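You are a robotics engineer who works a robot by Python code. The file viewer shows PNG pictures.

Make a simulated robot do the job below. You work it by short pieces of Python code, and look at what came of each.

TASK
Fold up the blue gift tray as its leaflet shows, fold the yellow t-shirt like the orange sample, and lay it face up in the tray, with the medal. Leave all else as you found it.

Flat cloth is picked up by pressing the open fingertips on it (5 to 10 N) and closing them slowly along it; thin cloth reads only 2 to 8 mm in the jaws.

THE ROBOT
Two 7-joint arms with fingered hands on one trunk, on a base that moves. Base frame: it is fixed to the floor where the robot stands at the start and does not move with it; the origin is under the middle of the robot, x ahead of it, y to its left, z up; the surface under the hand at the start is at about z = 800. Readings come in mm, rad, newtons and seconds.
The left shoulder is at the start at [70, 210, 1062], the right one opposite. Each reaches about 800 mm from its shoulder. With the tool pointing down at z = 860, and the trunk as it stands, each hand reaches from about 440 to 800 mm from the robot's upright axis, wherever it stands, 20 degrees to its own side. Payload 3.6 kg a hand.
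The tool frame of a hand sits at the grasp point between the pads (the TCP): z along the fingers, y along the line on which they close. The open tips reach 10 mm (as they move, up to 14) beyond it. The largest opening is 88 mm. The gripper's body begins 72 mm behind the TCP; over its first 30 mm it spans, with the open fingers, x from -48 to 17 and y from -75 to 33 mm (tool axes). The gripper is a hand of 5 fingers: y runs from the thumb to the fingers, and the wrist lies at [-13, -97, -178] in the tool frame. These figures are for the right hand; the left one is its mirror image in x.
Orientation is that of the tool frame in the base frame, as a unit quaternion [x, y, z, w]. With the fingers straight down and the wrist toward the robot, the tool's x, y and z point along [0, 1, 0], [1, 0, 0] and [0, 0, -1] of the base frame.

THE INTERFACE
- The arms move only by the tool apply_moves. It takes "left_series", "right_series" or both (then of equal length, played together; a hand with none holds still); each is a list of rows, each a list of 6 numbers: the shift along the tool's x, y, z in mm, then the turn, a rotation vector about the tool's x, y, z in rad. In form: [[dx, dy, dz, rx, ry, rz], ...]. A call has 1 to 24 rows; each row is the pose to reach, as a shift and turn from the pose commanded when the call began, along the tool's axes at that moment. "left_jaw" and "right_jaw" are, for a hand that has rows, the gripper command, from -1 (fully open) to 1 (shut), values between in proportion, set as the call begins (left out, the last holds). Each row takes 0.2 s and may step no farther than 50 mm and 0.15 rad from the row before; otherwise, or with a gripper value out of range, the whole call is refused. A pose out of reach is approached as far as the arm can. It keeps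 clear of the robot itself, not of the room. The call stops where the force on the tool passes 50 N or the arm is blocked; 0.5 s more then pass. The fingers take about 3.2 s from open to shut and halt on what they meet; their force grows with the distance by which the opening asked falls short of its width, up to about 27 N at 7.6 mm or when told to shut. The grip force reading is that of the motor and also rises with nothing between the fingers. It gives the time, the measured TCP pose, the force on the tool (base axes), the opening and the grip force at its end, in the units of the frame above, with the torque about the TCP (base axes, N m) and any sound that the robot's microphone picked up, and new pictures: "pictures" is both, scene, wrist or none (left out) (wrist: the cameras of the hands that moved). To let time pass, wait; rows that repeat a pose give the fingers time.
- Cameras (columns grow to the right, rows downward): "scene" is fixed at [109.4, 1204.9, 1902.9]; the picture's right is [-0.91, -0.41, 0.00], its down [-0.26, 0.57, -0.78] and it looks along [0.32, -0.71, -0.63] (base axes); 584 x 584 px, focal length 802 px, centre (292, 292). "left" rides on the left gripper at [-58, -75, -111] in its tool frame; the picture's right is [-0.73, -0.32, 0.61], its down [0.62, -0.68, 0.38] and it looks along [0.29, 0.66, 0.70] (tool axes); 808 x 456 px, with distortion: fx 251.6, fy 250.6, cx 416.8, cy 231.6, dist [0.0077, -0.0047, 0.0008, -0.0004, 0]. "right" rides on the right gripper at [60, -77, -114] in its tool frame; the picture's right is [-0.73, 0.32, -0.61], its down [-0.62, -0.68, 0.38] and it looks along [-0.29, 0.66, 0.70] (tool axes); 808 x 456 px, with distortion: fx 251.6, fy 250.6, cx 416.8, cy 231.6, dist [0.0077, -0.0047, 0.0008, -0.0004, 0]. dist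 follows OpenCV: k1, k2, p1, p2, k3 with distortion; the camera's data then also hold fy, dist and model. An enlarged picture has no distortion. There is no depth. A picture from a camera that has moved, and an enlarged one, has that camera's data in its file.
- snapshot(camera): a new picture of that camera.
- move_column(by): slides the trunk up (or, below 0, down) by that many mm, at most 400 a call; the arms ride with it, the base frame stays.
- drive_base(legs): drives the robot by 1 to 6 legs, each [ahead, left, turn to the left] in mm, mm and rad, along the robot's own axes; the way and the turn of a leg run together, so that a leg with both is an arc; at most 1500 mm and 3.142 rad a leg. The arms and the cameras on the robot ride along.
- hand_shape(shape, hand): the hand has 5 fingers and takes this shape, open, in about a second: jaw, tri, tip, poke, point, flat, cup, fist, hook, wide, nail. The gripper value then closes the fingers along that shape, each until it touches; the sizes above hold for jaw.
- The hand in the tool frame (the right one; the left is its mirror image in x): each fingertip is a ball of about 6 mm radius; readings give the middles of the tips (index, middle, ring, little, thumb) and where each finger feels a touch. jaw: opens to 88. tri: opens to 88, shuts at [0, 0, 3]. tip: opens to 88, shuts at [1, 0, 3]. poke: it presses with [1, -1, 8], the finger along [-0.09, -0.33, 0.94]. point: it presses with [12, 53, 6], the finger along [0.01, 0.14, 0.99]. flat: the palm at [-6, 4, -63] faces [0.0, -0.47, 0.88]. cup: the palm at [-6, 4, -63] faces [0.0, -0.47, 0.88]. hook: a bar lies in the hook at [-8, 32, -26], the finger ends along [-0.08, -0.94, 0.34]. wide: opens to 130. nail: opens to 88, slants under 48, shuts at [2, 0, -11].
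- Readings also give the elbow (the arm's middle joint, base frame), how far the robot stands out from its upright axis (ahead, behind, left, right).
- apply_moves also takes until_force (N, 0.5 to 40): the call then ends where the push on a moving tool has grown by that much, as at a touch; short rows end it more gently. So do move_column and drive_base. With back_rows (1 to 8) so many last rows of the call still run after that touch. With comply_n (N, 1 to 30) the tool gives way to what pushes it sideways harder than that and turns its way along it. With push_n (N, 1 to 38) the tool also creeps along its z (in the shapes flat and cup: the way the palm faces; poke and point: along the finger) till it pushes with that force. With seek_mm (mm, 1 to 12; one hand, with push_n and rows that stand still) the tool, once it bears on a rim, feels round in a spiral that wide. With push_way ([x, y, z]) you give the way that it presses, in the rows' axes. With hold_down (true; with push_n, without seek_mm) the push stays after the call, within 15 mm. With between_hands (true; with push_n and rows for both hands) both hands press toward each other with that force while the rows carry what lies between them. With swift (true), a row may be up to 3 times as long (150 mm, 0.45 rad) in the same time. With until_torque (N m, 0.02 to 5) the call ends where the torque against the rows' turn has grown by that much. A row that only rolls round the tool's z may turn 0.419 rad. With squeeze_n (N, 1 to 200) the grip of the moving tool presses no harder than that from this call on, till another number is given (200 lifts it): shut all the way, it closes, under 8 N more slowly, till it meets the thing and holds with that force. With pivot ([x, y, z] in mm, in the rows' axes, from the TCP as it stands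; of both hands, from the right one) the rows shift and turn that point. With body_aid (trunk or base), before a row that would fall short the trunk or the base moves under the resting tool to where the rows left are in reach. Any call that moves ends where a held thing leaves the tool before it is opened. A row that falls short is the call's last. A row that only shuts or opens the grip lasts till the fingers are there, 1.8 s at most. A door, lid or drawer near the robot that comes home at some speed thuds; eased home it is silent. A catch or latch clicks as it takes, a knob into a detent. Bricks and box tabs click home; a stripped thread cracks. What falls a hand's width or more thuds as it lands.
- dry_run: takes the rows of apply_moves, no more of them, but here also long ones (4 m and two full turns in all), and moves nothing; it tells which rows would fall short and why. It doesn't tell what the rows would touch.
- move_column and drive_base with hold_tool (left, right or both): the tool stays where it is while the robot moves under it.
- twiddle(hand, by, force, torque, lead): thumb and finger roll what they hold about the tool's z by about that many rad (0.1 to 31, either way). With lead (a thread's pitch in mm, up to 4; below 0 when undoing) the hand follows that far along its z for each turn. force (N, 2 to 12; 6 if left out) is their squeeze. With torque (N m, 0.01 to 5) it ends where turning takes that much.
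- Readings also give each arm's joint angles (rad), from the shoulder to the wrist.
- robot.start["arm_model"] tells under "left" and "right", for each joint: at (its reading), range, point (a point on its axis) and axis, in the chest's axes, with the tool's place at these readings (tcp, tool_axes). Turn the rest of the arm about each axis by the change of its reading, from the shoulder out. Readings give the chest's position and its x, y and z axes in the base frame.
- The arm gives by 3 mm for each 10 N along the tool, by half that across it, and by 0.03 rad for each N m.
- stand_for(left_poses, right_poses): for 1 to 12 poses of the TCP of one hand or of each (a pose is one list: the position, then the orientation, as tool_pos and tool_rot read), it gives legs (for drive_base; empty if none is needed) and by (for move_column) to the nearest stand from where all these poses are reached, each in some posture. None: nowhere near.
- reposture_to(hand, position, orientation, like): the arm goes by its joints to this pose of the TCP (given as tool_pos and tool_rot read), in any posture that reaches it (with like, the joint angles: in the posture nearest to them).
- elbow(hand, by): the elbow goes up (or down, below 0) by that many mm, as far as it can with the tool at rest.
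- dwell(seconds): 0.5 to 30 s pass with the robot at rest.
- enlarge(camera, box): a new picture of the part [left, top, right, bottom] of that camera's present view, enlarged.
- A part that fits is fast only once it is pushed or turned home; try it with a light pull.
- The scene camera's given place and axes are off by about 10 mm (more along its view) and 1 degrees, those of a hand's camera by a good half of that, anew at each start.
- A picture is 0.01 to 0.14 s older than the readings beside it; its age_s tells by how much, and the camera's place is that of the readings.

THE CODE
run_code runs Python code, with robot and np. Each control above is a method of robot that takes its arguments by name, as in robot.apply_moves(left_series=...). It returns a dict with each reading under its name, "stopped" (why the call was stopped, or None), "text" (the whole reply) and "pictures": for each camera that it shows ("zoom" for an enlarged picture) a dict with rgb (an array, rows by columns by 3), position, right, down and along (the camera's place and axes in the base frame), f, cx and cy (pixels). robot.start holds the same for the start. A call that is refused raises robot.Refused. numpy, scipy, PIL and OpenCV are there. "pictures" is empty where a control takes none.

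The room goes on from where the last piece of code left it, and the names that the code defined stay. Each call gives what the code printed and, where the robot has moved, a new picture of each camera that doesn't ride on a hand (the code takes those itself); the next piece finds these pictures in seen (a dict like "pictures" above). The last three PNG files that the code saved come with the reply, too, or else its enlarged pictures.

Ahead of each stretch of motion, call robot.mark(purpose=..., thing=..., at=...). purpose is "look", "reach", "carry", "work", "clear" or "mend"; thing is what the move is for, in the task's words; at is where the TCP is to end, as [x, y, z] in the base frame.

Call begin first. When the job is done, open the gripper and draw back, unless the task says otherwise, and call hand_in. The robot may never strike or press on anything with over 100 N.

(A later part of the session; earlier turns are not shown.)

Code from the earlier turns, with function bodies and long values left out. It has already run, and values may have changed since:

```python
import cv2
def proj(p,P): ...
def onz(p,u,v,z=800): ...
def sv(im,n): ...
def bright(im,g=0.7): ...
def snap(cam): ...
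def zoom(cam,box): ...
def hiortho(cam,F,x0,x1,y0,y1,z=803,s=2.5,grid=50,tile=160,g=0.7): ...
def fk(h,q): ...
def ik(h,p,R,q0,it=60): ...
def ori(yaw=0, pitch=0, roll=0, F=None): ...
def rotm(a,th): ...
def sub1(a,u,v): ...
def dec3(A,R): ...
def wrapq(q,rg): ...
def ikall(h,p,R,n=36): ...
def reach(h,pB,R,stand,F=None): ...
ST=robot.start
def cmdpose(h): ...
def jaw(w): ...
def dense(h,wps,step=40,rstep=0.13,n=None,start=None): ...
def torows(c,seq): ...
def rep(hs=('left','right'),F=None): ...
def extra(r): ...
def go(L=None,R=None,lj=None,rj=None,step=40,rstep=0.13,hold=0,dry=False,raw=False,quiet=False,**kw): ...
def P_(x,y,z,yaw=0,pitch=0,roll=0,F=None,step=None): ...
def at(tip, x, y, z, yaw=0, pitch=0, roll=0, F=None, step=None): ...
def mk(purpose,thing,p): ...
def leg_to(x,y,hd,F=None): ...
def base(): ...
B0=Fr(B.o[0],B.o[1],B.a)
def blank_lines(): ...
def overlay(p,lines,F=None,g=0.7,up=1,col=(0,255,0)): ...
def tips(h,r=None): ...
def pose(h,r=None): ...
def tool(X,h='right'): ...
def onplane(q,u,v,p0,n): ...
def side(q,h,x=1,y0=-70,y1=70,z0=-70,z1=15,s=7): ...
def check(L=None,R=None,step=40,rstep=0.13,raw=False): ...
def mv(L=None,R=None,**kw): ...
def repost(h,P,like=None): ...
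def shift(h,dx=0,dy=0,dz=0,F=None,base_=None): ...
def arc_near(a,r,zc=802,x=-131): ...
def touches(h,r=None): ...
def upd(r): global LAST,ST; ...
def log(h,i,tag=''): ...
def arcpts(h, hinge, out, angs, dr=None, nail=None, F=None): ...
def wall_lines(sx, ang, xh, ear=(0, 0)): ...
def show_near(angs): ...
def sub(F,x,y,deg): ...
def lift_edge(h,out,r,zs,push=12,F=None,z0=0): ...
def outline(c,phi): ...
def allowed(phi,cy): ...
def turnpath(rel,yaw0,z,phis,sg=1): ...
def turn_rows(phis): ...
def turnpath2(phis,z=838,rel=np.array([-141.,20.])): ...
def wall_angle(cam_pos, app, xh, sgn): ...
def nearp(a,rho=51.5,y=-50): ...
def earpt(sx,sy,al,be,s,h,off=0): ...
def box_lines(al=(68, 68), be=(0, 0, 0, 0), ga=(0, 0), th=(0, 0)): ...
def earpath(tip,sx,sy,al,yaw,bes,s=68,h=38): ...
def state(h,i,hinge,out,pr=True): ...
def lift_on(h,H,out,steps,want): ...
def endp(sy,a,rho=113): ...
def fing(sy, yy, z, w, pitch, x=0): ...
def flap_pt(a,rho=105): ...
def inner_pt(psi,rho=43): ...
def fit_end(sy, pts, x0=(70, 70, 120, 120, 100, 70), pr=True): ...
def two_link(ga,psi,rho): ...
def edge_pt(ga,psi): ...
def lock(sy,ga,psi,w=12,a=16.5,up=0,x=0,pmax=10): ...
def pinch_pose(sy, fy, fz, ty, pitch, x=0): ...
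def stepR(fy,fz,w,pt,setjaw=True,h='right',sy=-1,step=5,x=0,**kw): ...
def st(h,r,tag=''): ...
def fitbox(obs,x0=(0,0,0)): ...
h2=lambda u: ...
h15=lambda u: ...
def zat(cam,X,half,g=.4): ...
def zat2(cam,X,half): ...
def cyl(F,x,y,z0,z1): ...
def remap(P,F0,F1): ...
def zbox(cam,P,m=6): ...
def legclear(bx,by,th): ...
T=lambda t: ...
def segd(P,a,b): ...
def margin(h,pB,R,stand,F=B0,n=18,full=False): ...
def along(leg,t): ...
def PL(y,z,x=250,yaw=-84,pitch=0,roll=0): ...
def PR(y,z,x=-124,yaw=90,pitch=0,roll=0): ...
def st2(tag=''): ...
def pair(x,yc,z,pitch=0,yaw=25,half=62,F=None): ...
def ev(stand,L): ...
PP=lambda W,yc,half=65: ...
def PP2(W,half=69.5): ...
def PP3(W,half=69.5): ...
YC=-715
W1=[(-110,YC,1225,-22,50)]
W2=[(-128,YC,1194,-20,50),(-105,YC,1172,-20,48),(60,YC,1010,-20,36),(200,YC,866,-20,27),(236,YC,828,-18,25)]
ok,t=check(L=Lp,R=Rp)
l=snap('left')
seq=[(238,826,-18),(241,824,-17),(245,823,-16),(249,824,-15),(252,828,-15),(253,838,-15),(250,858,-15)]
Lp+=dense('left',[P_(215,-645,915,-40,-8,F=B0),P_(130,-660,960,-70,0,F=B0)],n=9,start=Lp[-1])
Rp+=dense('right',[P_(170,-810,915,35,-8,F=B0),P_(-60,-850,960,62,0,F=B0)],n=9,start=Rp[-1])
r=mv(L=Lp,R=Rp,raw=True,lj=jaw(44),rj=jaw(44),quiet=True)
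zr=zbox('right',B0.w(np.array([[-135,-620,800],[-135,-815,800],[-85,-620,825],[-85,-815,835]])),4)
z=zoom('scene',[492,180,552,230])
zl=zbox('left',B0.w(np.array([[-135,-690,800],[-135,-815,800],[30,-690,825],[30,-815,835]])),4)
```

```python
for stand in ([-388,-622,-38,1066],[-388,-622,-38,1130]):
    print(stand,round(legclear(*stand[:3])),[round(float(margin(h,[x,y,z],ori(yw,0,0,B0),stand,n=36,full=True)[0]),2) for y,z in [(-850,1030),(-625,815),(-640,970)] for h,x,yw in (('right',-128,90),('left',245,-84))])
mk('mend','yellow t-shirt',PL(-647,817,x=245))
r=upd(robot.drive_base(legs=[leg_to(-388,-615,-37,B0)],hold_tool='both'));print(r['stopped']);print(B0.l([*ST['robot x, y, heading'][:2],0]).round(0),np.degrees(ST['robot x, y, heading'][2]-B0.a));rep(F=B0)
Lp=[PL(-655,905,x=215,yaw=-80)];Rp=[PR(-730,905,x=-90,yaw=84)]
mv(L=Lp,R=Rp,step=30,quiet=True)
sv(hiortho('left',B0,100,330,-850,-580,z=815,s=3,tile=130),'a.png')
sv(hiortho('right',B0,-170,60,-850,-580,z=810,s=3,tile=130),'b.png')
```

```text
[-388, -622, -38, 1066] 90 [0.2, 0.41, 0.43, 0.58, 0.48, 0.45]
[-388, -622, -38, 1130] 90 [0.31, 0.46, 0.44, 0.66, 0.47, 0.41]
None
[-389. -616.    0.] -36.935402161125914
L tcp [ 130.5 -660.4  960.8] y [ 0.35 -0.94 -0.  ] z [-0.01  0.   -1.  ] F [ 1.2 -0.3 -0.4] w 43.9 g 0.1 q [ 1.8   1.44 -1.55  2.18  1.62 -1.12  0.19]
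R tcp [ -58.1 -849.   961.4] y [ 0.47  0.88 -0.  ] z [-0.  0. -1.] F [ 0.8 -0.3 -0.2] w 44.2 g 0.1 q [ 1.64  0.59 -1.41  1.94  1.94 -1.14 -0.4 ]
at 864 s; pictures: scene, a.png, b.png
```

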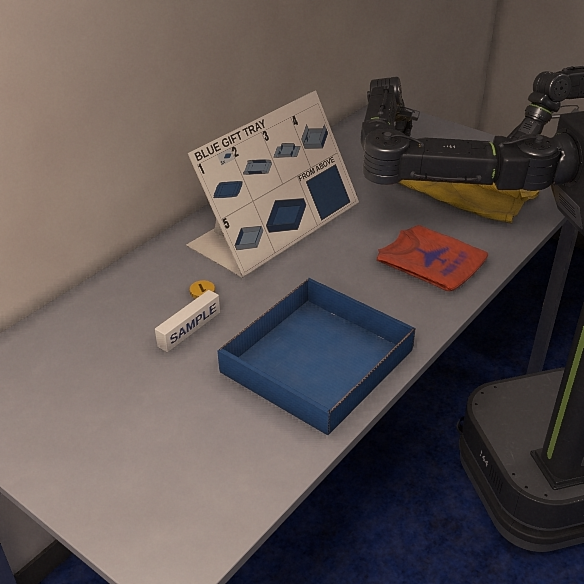

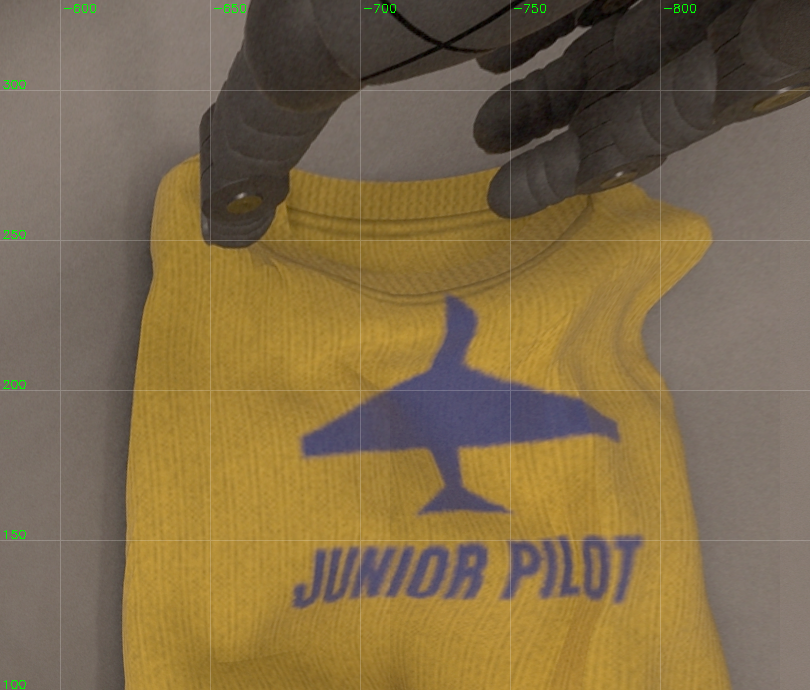

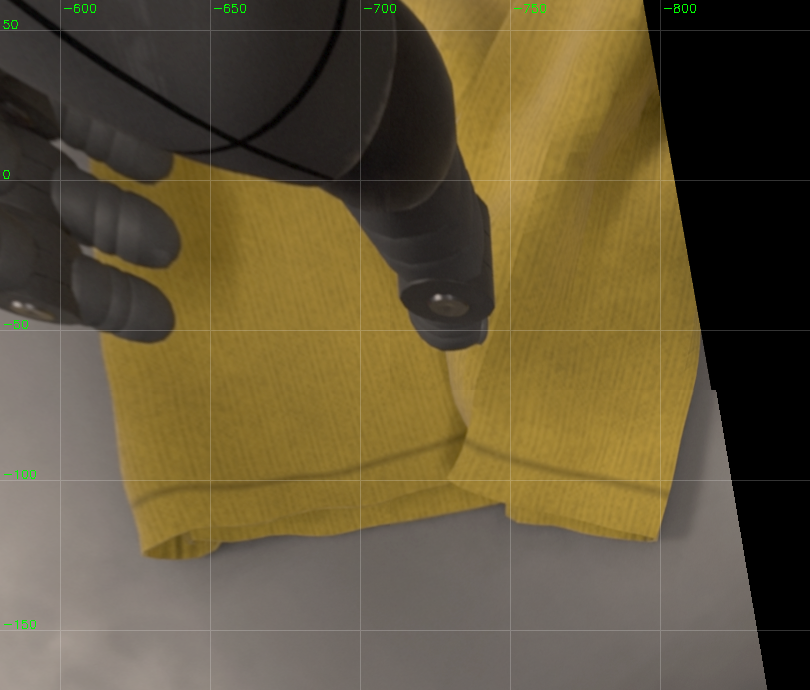

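```python
rep()
import inspect
z=zoom('scene',[350,100,570,250])
```

```text
L tcp [ 260.3 -705.5  905.2] y [ 0.18 -0.98  0.  ] z [ 0. -0. -1.] F [ 0.7 -0.3 -0.1] w 43.9 g 0.0 q [ 1.65  1.35 -1.6   1.8   1.81 -0.99 -0.36]
R tcp [ -45.3 -780.5  904.2] y [ 0.11  0.99 -0.01] z [ 0.   -0.01 -1.  ] F [ 0.3 -0.1 -0.4] w 44.2 g 0.1 q [ 1.54  0.33 -1.49  2.02  1.86 -1.07 -0.48]
at 864 s; pictures: 1239_zoom.png
```

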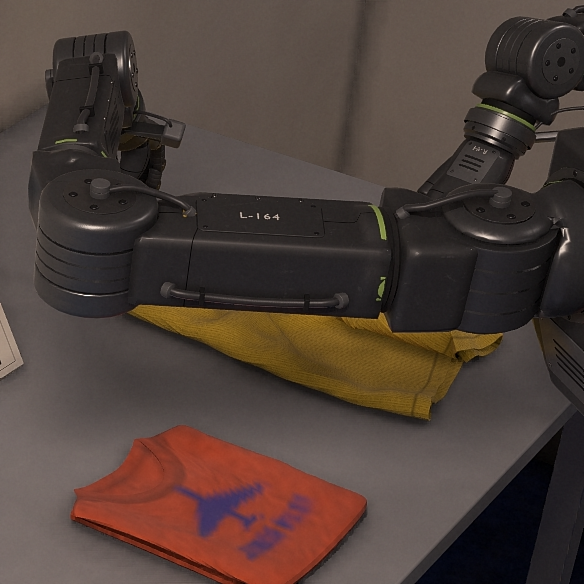

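```python
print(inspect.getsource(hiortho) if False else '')
a=snap('left'); b=snap('right')
from PIL import Image
im=np.vstack([a['rgb'],b['rgb']])
sv(bright(im) if 'bright' in globals() else im,'hands.png')
o=hiortho('right',B0,-180,320,-900,-560,z=808,s=2.0)
sv(o,'oR.png')
o=hiortho('left',B0,-180,320,-900,-560,z=808,s=2.0)
sv(o,'oL.png')
```

```text
at 864 s; pictures: hands.png, oR.png, oL.png
```

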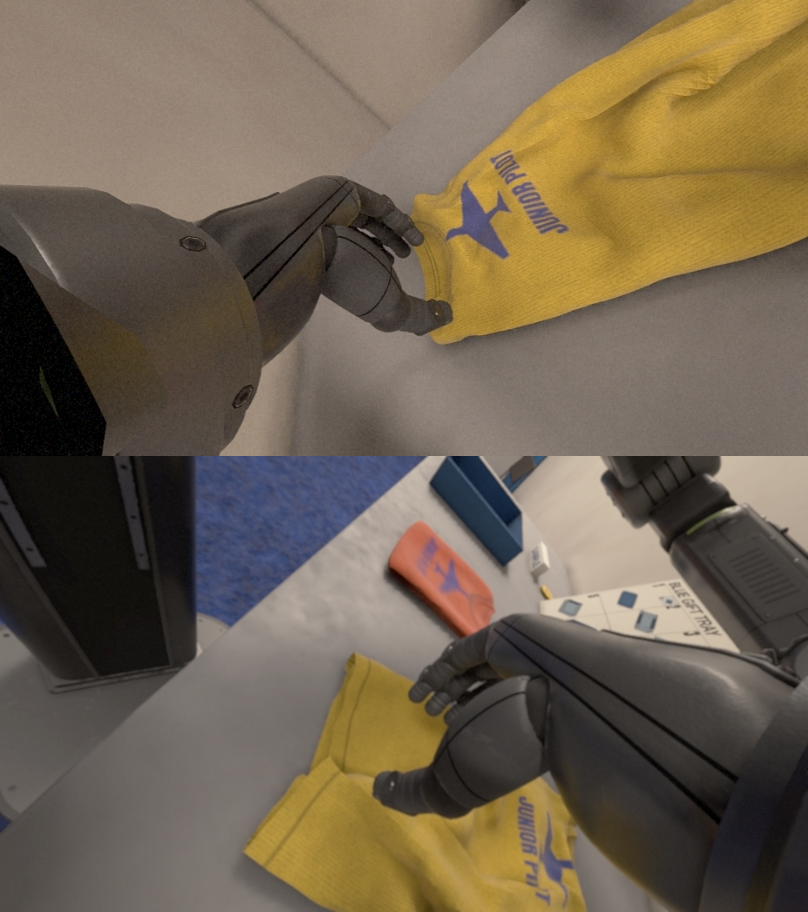

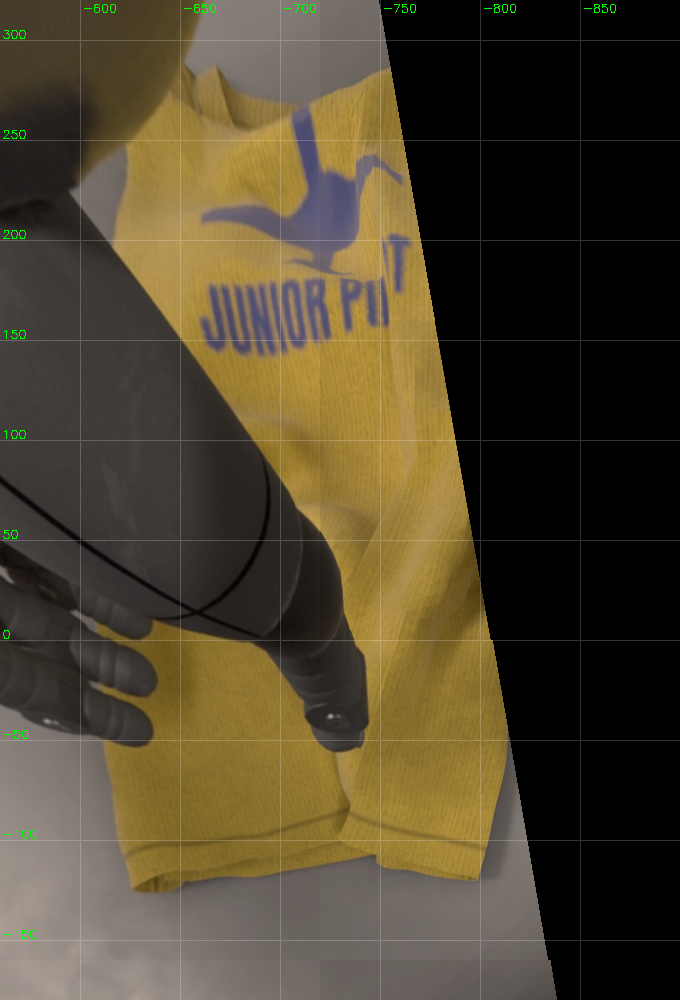

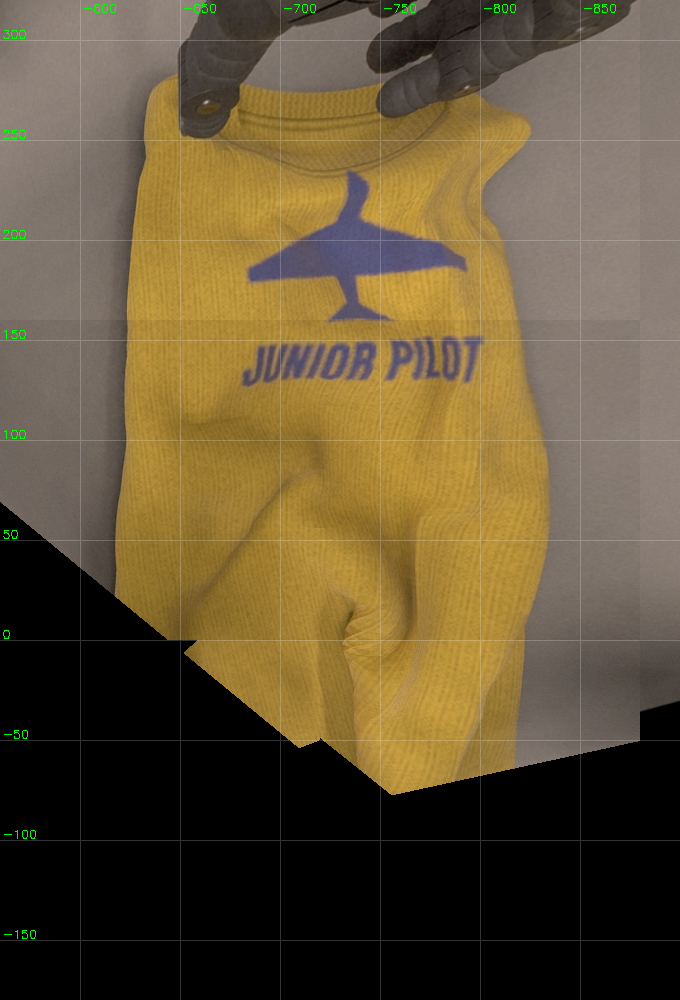

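```python
print(robot.start['text'][:1500])
print({k:(v if k not in('pictures','text') else '') for k,v in LAST.items()})
for z in (1030,1080,1120,1160):
  for y in (-850,-880):
    for cz in (1066,1160):
        print(z,y,cz,[round(float(margin(h,np.array(B0.l(p[0])),p[1],[-389,-616,-37,cz])),2) for h,p in (('left',PL(y,z,x=245)),('right',PR(y,z,x=-128)))])
```

```text
time_s: 0.0
left_tool_pos: [511.1, 248.4, 974.5]
left_tool_rot: [0.707, 0.707, -0.001, -0.001]
left_ft_force: [0.0, 0.0, 0.0]
left_moment: [0.0, 0.0, 0.0]
left_grip_width: 87.7
left_grip_force: 0.0
left_shape: jaw
left_fingertips: [[-5.2, 49.4, 1.9], [8.8, 50.5, 3.3], [23.4, 49.5, 0.1], [35.5, 48.3, -15.6], [-0.5, -50.7, 1.8]]
left_joint angles: [-0.461, 2.306, 0.487, 2.063, 1.52, -0.792, 1.077]
left_elbow: [189.0, 429.0, 1244.0]
right_tool_pos: [569.9, -127.8, 914.8]
right_tool_rot: [0.708, 0.706, -0.001, -0.001]
right_ft_force: [0.0, 0.0, 0.0]
right_moment: [0.0, 0.0, 0.0]
right_grip_width: 87.7
right_grip_force: 0.0
right_shape: jaw
right_fingertips: [[4.8, 48.3, 1.5], [-9.2, 50.6, 3.6], [-22.8, 49.8, 0.3], [-36.3, 48.2, -15.4], [0.3, -49.5, 1.3]]
right_joint angles: [1.876, 0.695, -1.857, 1.845, -1.988, 1.178, -1.866]
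right_elbow: [314.0, -385.0, 1130.0]
trunk travel left (down, up): [-598.0, 342.0]
robot x, y, heading: [-1.6, 0.1, -0.003]
stands out: [630.0, 270.0, 510.0, 460.0]
chest position: [3.0, 0.4, 1061.7]
chest axes: [[1.0, 0.0, -0.0028], [0.0, 1.0, -0.0004], [0.0028, 0.0004, 1.0]]
{'stopped': None, 'text': '', 'time_s': 864.3, 'left_tool_pos': [604.6, -614.5, 905.2], 'left_tool_rot': [0.999, -0.041, 0.002, 0.001], 'left_ft_force': [0.6, -0.5, -0.1], 'left_moment': [0.07, 0.12, -0.04], 'left_grip_width': 43.9, 'left_grip_force': 0.0, 'left_shape': 'jaw', 'left_fingertips': [[-5.1, 27.4, 2.5], [8.6, 28.4, 2.9], [23.0, 28.7, -0.3], [35.7, 29.7, -10.0], [-0.6, -28.9, 2.0]], 'left_joint angles': [1.646, 1.349, -1.6, 1.798, 1.806, -0.991, -0.365], 'left_elbow': [530.0, -240.0, 1073.0], 'right_tool_pos': [290.0, -609.0, 904.2], 'right_tool_rot': [0.182, 0.983, -0.003, 0.0], 'right_ft_force': [0.3, -0.2, -0.4], 'right_moment': [0.06, 0.05, 0.02], 'right_grip_width': 44.2, 'right_grip_force': 0.1, 'right_shape': 'jaw', 'right_fingertips': [[5.6, 27.4, 3.3], [-8.8, 27.9, 3.2], [-22.5, 27.8, 0.1], [-35.2, 30.0, -10.2], [-0.8, -28.3, 3.7]], 'right_joint angles': [1.543, 0.333, -1.489, 2.025, 1.857, -1.066, -0.478], 'right_elbow': [39.0, -887.0, 1061.0], "left joints allow a turn about the tool's z of": [0.873, -1.222], "right joints allow a turn about the tool's z of": [2.618, -1.396], 'trunk travel left (down, up)': [-602.0, 338.0], 'robot x, y, heading': [30.5, -422.1, -0.903], 'stands out': [560.0, 270.0, 570.0, 340.0], 'chest position': [35.1, -423.0, 1066.6], 'chest axes': [[0.6201, -0.7845, -0.0026], [0.7845, 0.6201, -0.0013], [0.0027, -0.0013, 1.0]], 'pictures': ''}
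Traceback (most recent call last):
  File "code169", line 6, in <module>
    print(z,y,cz,[round(float(margin(h,np.array(B0.l(p[0])),p[1],[-389,-616,-37,cz])),2) for h,p in (('left',PL(y,z,x=245)),('right',PR(y,z,x=-128)))])
                        ~~~~~^^^^^^^^^^^^^^^^^^^^^^^^^^^^^^^^^^^^^^^^^^^^^^^^^^^^^^^^
TypeError: float() argument must be a string or a real number, not 'tuple'
at 864 s; pictures: none, as the robot has not moved
```

```python
p=PL(-850,1030,x=245); print(p)
print(margin('left',np.array(B0.l(p[0])),p[1],[-389,-616,-37,1066]))
print(B0.l(np.array([30.5,-422.1,0])), np.degrees(-0.903), B0.__dict__)
for cz in (1066,1130,1200):
  for (y,z) in ((-645,817),(-850,1030),(-850,1100),(-870,1150),(-625,819)):
        out=[]
        for h,p in (('left',PL(y,z,x=245)),('right',PR(y,z,x=-128))):
            m=margin(h,np.array(B0.l(p[0])),p[1],[-389,-616,-37,cz])
            out.append(np.round(m[0],2))
        print(cz,y,z,out)
```

```text
(array([ 583.62225589, -810.17251299, 1030.        ]), Rotation.from_matrix(array([[ 0.98822121, -0.15303218,  0.        ],
                            [-0.15303218, -0.98822121, -0.        ],
                            [ 0.        ,  0.        , -1.        ]])))
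(np.float64(0.33735339190623703), np.float64(545.9031662698234))
[-388.91397865 -616.12487737    0.        ] -51.738088900313336 {'o': array([563.92089089,  74.21250283,   0.        ]), 'a': np.float64(-0.2583556217401237), 'R': array([[ 0.96681141,  0.25549109,  0.        ],
       [-0.25549109,  0.96681141,  0.        ],
       [ 0.        ,  0.        ,  1.        ]])}
1066 -645 817 [np.float64(0.6), np.float64(0.48)]
1066 -850 1030 [np.float64(0.34), np.float64(0.19)]
1066 -850 1100 [np.float64(0.18), np.float64(0.06)]
1066 -870 1150 [np.float64(0.02), np.int64(-1)]
1066 -625 819 [np.float64(0.58), np.float64(0.43)]
1130 -645 817 [np.float64(0.68), np.float64(0.46)]
1130 -850 1030 [np.float64(0.45), np.float64(0.3)]
1130 -850 1100 [np.float64(0.33), np.float64(0.18)]
1130 -870 1150 [np.float64(0.21), np.float64(0.04)]
1130 -625 819 [np.float64(0.66), np.float64(0.47)]
1200 -645 817 [np.float64(0.74), np.float64(0.51)]
1200 -850 1030 [np.float64(0.56), np.float64(0.41)]
1200 -850 1100 [np.float64(0.45), np.float64(0.3)]
1200 -870 1150 [np.float64(0.36), np.float64(0.17)]
1200 -625 819 [np.float64(0.72), np.float64(0.48)]
at 864 s; pictures: none, as the robot has not moved
```

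```python
for (y,z) in ((-910,1150),(-930,1150),(-585,819)):
    print(y,z,[np.round(margin(h,np.array(B0.l(p[0])),p[1],[-389,-616,-37,1200])[0],2) for h,p in (('left',PL(y,z,x=245)),('right',PR(y,z,x=-128)))])
mk('reach','yellow t-shirt',PL(-645,817,x=245))
r=mv(L=[PL(-645,850,x=245),PL(-645,819,x=245)],R=[PR(-687,850,x=-95),PR(-687,819,x=-95)],step=35)
rep(B0)
go(L=[pose('left')]*4,R=[pose('right')]*4,raw=True,push_n=7)
rep(B0)
a=snap('left'); b=snap('right')
sv(bright(np.vstack([a['rgb'],b['rgb']])),'hands.png')
```

```text
-910 1150 [np.float64(0.33), np.float64(0.09)]
-930 1150 [np.float64(0.29), np.float64(0.05)]
-585 819 [np.float64(0.68), np.float64(0.36)]
  > left joints allow a turn about the tool's z of: [0.873, -2.443]
  > right joints allow a turn about the tool's z of: [2.094, -1.396]
L tcp [ 289.6 -695.1  818.7] y [ 0.1  -0.99  0.  ] z [-0. -0. -1.] F [0.5 0.2 0.4] w 43.9 g 0.1 q [ 1.45  1.28 -1.63  1.6   1.93 -0.85 -0.68]
R tcp [ -50.6 -736.4  819.6] y [-0.01  1.    0.  ] z [-0.  0. -1.] F [ 0.7 -0.5  0.1] w 44.2 g 0.1 q [ 1.4   0.2  -1.64  1.96  1.71 -0.96 -0.56]
Traceback (most recent call last):
  File "code171", line 5, in <module>
    rep(B0)
    ~~~^^^^
  File "code11", line 22, in rep
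    for h in hs:
             ^^
TypeError: 'Fr' object is not iterable
at 866 s; pictures: scene
```

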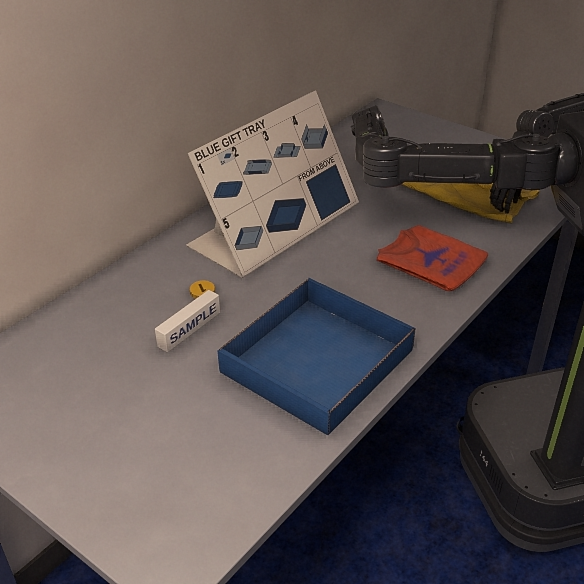

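```python
go(L=[pose('left')]*4,R=[pose('right')]*4,raw=True,push_n=7,quiet=True)
rep(F=B0)
print(touches('left'),touches('right'))
a=snap('left'); b=snap('right')
sv(bright(np.vstack([a['rgb'],b['rgb']])),'hands.png')
```

```text
L tcp [ 244.6 -645.5  811.6] y [ 0.1  -0.99  0.01] z [-0.   -0.01 -1.  ] F [1.1 0.7 4.7] w 43.9 g 0.1 q [ 1.43  1.28 -1.63  1.59  1.93 -0.83 -0.7 ]
R tcp [ -95.1 -686.7  811.5] y [-0.01  1.    0.  ] z [-0.  0. -1.] F [ 0.9 -0.6  2.2] w 44.5 g 0.0 q [ 1.39  0.2  -1.65  1.95  1.7  -0.96 -0.57]
[] []
at 867 s; pictures: scene, hands.png
```

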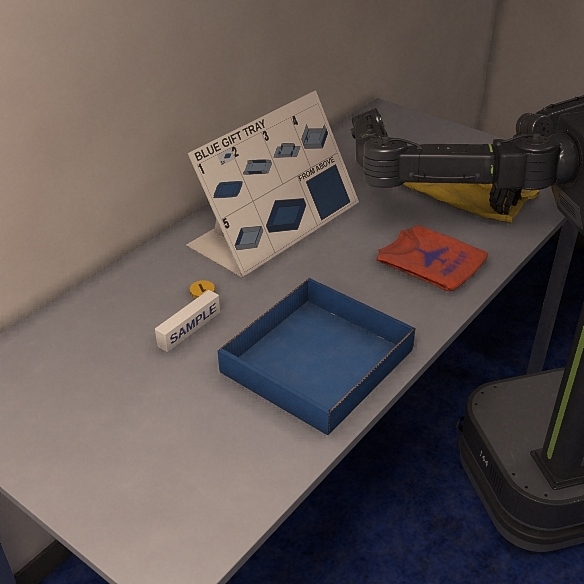

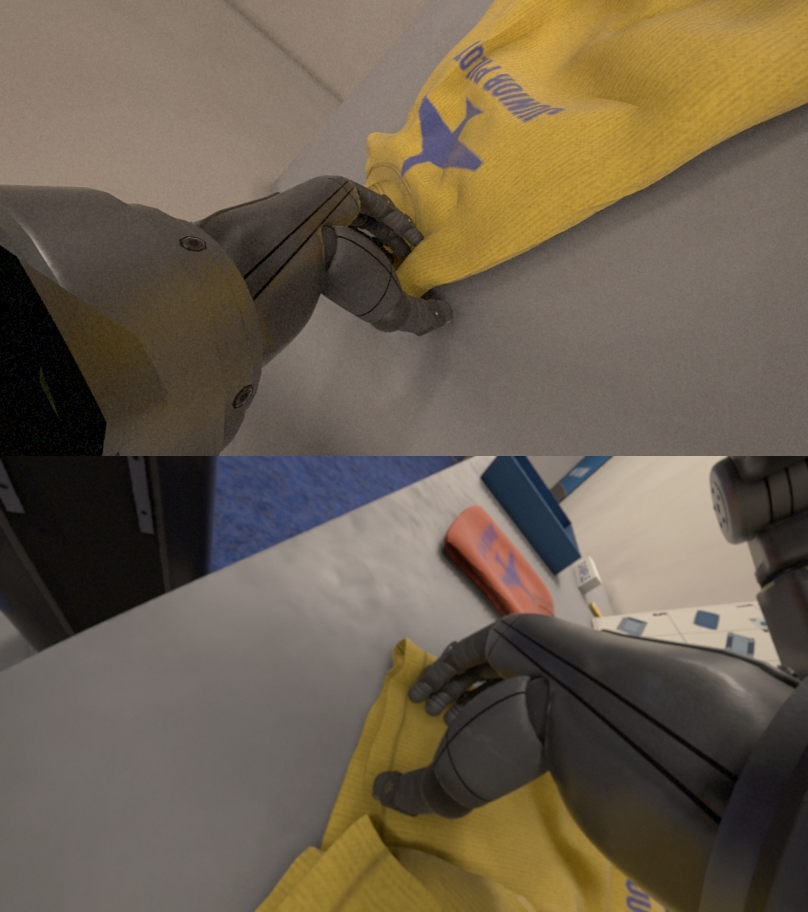

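```python
go(L=[pose('left')]*3,R=[pose('right')]*3,raw=True,push_n=7,quiet=True)
rep(F=B0)
go(L=[pose('left')]*10,R=[pose('right')]*10,raw=True,push_n=7,lj=1,rj=1,quiet=True)
rep(F=B0)
a=snap('left'); b=snap('right')
sv(bright(np.vstack([a['rgb'],b['rgb']])),'hands.png')
```

```text
L tcp [ 244.6 -645.3  811.5] y [ 0.1  -0.99  0.01] z [-0.   -0.01 -1.  ] F [0.8 1.2 5.6] w 43.9 g 0.0 q [ 1.43  1.28 -1.63  1.59  1.94 -0.83 -0.7 ]
R tcp [ -95.2 -686.1  811.5] y [-0.01  1.    0.01] z [-0.    0.01 -1.  ] F [ 1.1 -0.6  6.4] w 42.8 g 0.1 q [ 1.39  0.2  -1.65  1.95  1.7  -0.96 -0.58]
L tcp [ 244.8 -644.8  812.7] y [ 0.1  -0.99  0.  ] z [ 0. -0. -1.] F [1.4 1.3 8.1] w 0.0 g 26.8 q [ 1.43  1.28 -1.63  1.59  1.93 -0.83 -0.7 ]
R tcp [ -95.  -686.9  811.4] y [-0.01  1.    0.  ] z [-0.  0. -1.] F [ 1.  -1.3  7.3] w 0.0 g 27.1 q [ 1.39  0.2  -1.65  1.95  1.7  -0.96 -0.58]
at 871 s; pictures: scene, hands.png
```

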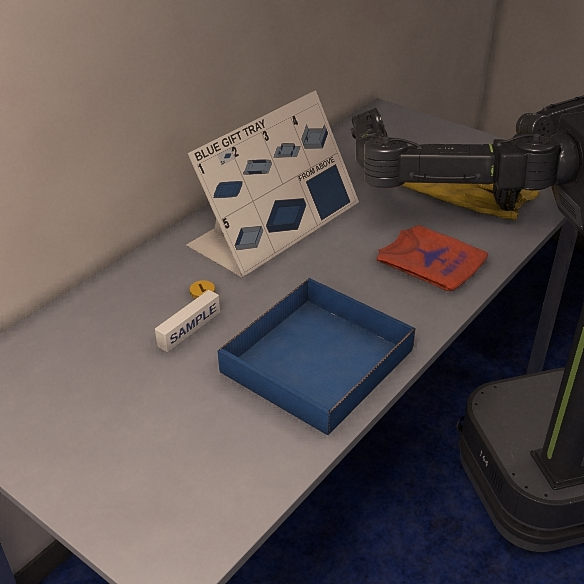

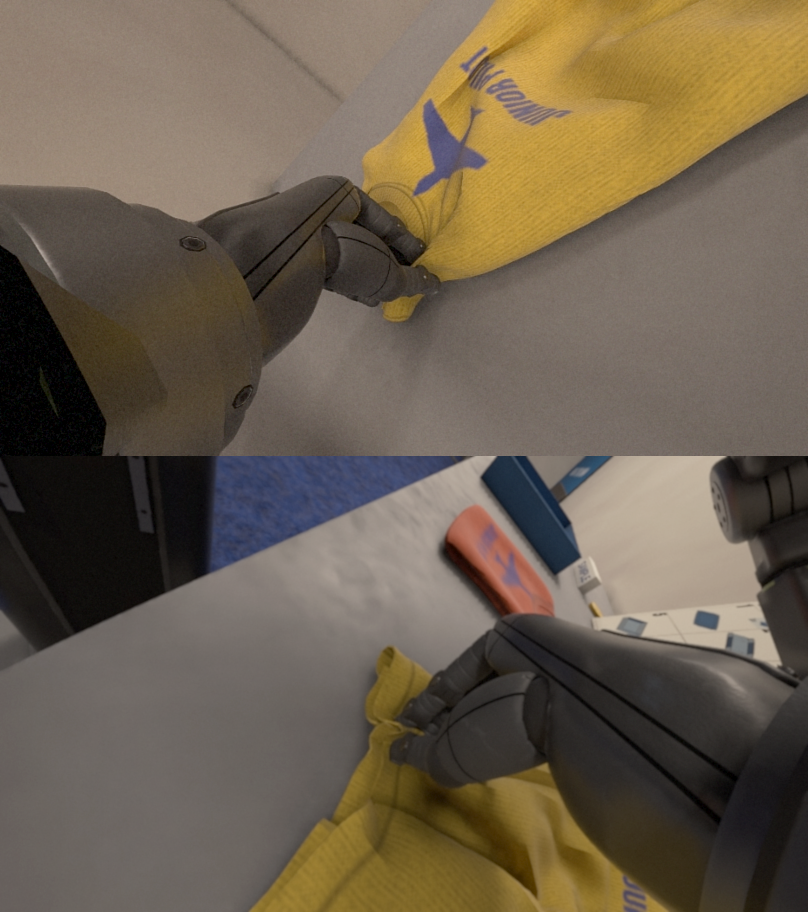

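```python
mk('work','yellow t-shirt',PL(-905,1145,x=245))
r=robot.move_column(by=140); upd(r)
rep(F=B0); print(r['stopped'],r['chest position'])
a=snap('left'); b=snap('right')
sv(bright(np.vstack([a['rgb'],b['rgb']])),'hands.png')
print(check(L=[PL(-905,1145,x=245)],R=[PR(-905,1145,x=-122)],step=30))
```

```text
L tcp [ 244.9 -645.1  947.9] y [ 0.1  -0.99  0.  ] z [-0. -0. -1.] F [ 0.8  0.5 -0.4] w 0.0 g 27.0 q [ 1.4   1.28 -1.61  1.59  1.92 -0.83 -0.7 ]
R tcp [ -94.7 -687.5  948.3] y [-0.01  1.    0.  ] z [-0.  0. -1.] F [ 1.2 -0.6 -0.9] w 0.0 g 26.7 q [ 1.38  0.21 -1.66  1.95  1.69 -0.96 -0.58]
None [36.0, -423.0, 1207.4]
(True, 'every row is in reach')
at 874 s; pictures: scene, hands.png
```

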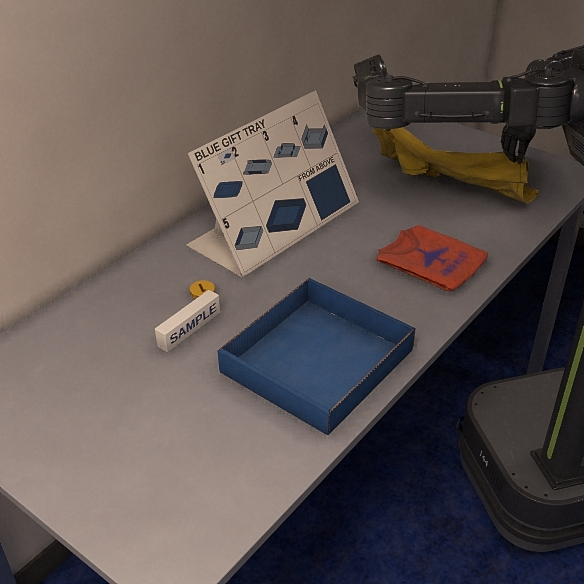

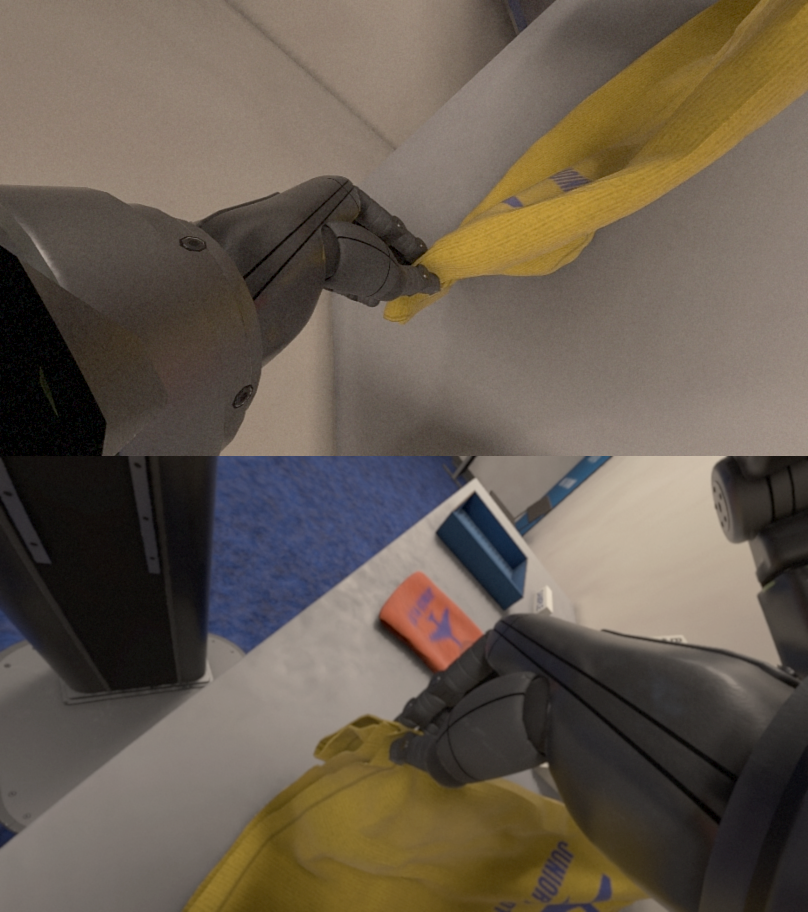

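```python
r=mv(L=[PL(-905,1145,x=245)],R=[PR(-905,1145,x=-120)],step=28,quiet=True)
rep(F=B0); print(r['stopped'])
a=snap('left'); b=snap('right')
sv(bright(np.vstack([a['rgb'],b['rgb']])),'hands.png')
z=zoom('scene',[350,20,580,250]); sv(bright(z['rgb']),'z.png')
```

```text
L tcp [ 244.6 -905.9 1145.5] y [ 0.1  -0.99  0.  ] z [-0. -0. -1.] F [ 0.   1.  -0.5] w 0.0 g 26.8 q [ 1.78  0.47 -1.55  0.91  1.89 -1.17 -0.4 ]
R tcp [-122.1 -905.3 1145.2] y [0.   1.   0.01] z [ 0.    0.01 -1.  ] F [ 1.3 -0.8 -1.1] w 0.0 g 27.5 q [ 1.91  0.74 -1.62  1.86  2.44 -1.36 -1.11]
None
at 879 s; pictures: scene, hands.png, z.png
```

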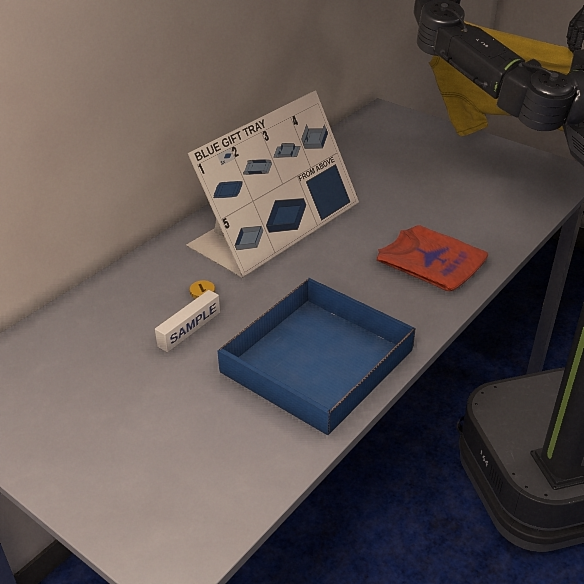

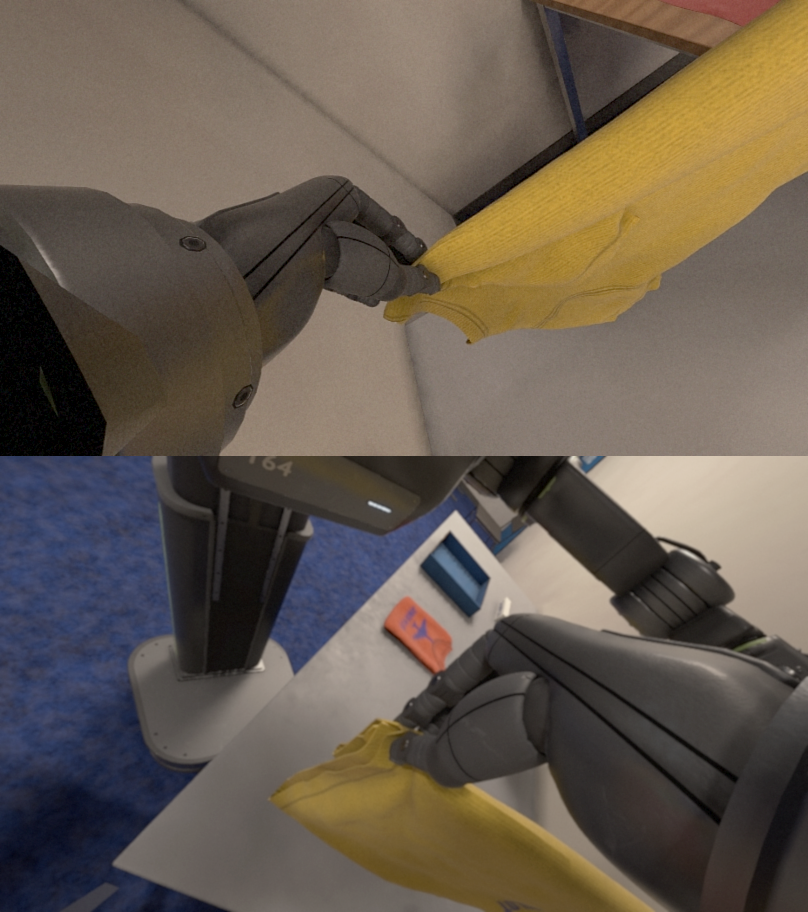

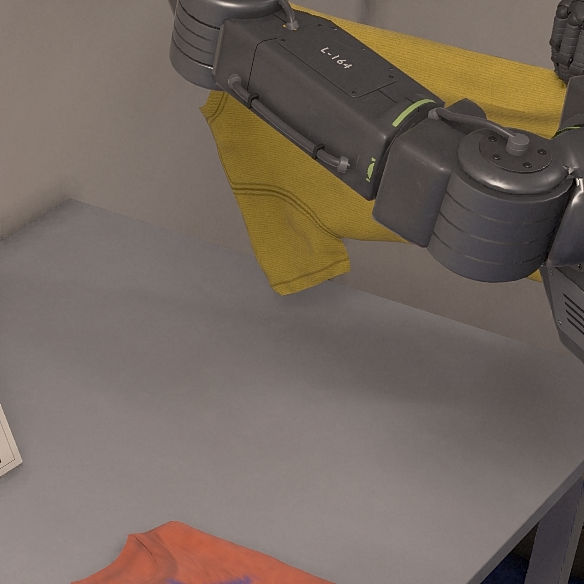

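```python
def ray(p,u,v):
    d=np.array(p['along'])+ (u-p['cx'])/p['f']*np.array(p['right'])+(v-p['cy'])/p['f']*np.array(p['down'])
    return np.array(p['position'],float),d
def ony(p,u,v,y,F=B0):
    # use onz at two heights to get the calibrated ray
    a=np.array(F.l(onz(p,u,v,800))); b=np.array(F.l(onz(p,u,v,1100)))
    t=(y-a[1])/(b[1]-a[1]); return a+t*(b-a)
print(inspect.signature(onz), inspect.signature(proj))
for nm,(u,v) in dict(tipfar=(277,295),tipnear=(351,272),armpit=(347,239),shseam=(232,187),collar=(200,106),hemside=(540,281)).items():
    print(nm,np.round(ony(z,u,v,-905)))
```

```text
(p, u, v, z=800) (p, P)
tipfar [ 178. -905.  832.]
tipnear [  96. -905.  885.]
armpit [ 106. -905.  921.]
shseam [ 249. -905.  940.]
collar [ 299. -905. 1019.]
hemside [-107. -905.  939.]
at 879 s; pictures: none, as the robot has not moved
```

```python
mk('work','yellow t-shirt',PL(-565,820,x=245))
r=mv(L=[PL(-860,1116,x=245),PL(-565,821,x=245)],R=[PR(-860,1116,x=-123),PR(-565,821,x=-123)],step=26,quiet=True)
rep(F=B0); print(r['stopped'])
a=snap('left'); b=snap('right')
sv(bright(np.vstack([a['rgb'],b['rgb']])),'hands.png')
z=zoom('scene',[350,100,570,250]); sv(bright(z['rgb']),'z.png')
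```

```text
L tcp [ 245.  -563.6  821.6] y [ 0.11 -0.99 -0.  ] z [ 0.01  0.   -1.  ] F [0.4 0.  0.4] w 0.0 g 27.0 q [ 1.1   1.31 -1.65  1.41  2.24 -0.62 -1.2 ]
R tcp [-121.2 -565.6  819.6] y [ 0.  1. -0.] z [ 0. -0. -1.] F [ 0.5 -0.5 -0.2] w 0.0 g 27.4 q [ 1.2  -0.16 -1.98  1.72  1.33 -0.68 -0.3 ]
None
at 883 s; pictures: scene, hands.png, z.png
```

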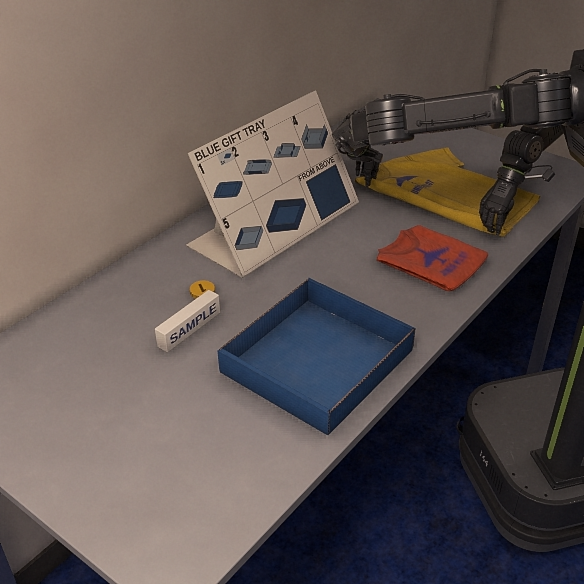

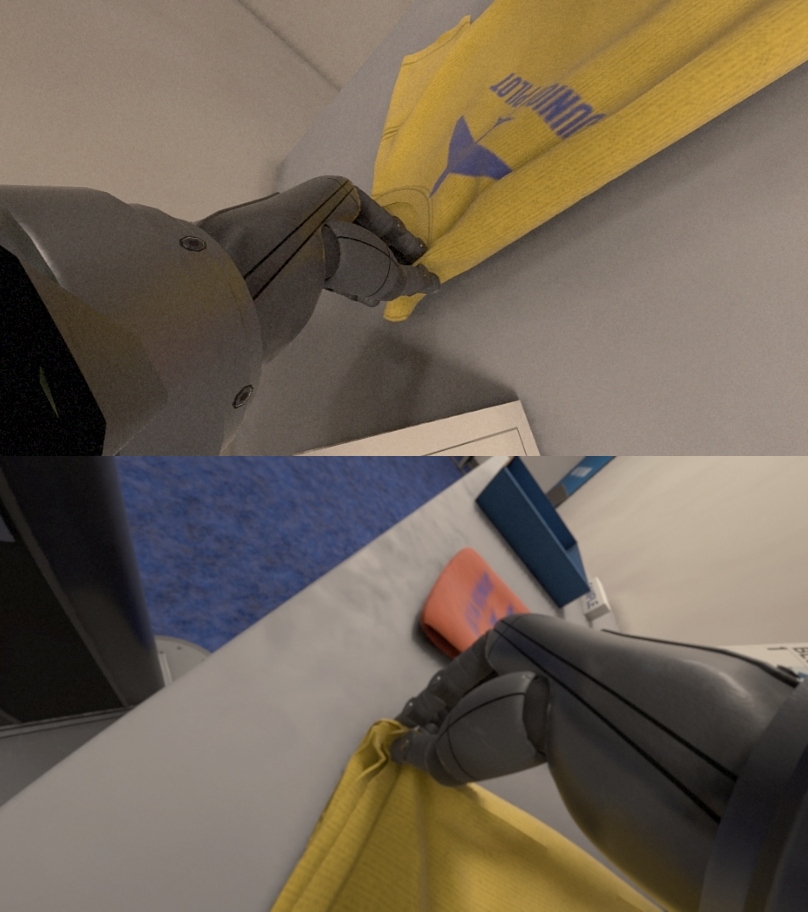

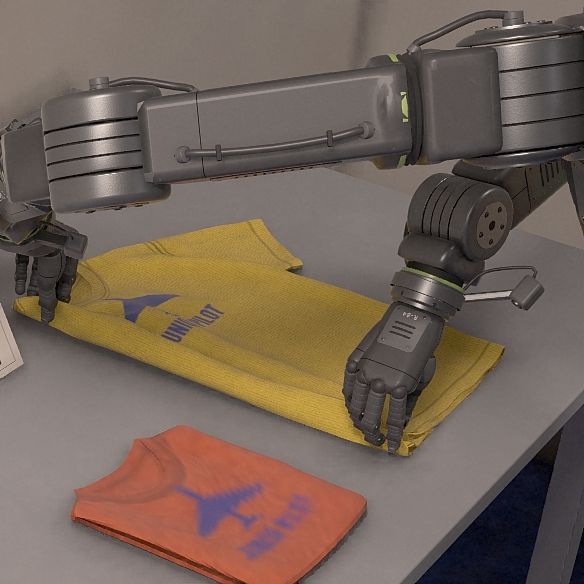

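```python
mk('clear','yellow t-shirt',PL(-715,885,x=245))
ys=np.linspace(-564,-554,7); zs=[819,818,818,818,819,821,826]
go(L=[PL(y,z_,x=245) for y,z_ in zip(ys,zs)],R=[PR(y,z_,x=-123) for y,z_ in zip(ys,zs)],raw=True,lj=jaw(44),rj=jaw(44),quiet=True)
rep(F=B0)
r=mv(L=[PL(-558,860,x=243),PL(-600,890,x=240),PL(-715,890,x=240)],R=[PR(-558,860,x=-123),PR(-600,890,x=-123),PR(-715,890,x=-120)],step=35,quiet=True)
rep(F=B0); print(r['stopped'])
a=snap('left'); b=snap('right')
sv(bright(np.vstack([a['rgb'],b['rgb']])),'hands.png')
z=zoom('scene',[350,100,570,250]); sv(bright(z['rgb']),'z.png')
o1=hiortho('right',B0,-180,320,-920,-520,z=806,s=1.6); o2=hiortho('left',B0,-180,320,-920,-520,z=806,s=1.6)
sv(np.hstack([np.array(o1),np.array(o2)]),'o.png')
```

```text
L tcp [ 245.3 -553.8  825.6] y [ 0.1  -0.99  0.  ] z [-0. -0. -1.] F [0.7 0.6 0. ] w 44.2 g 0.2 q [ 1.09  1.32 -1.64  1.4   2.27 -0.65 -1.24]
R tcp [-122.8 -554.8  825.3] y [ 0.  1. -0.] z [ 0. -0. -1.] F [ 0.5 -0.9 -0.5] w 44.2 g 0.1 q [ 1.01 -0.13 -1.82  1.72  1.21 -0.89 -0.36]
L tcp [ 240.  -715.3  889.9] y [ 0.11 -0.99 -0.  ] z [ 0.  0. -1.] F [ 0.8  0.5 -0.1] w 44.2 g 0.0 q [ 1.31  1.06 -1.63  1.48  1.82 -0.69 -0.59]
R tcp [-120.5 -714.4  890.3] y [0.   1.   0.01] z [-0.    0.01 -1.  ] F [ 0.4 -0.7 -1.1] w 43.9 g 0.1 q [ 1.08  0.33 -1.56  1.99  1.47 -1.09 -0.66]
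None
at 887 s; pictures: scene, hands.png, z.png, o.png
```

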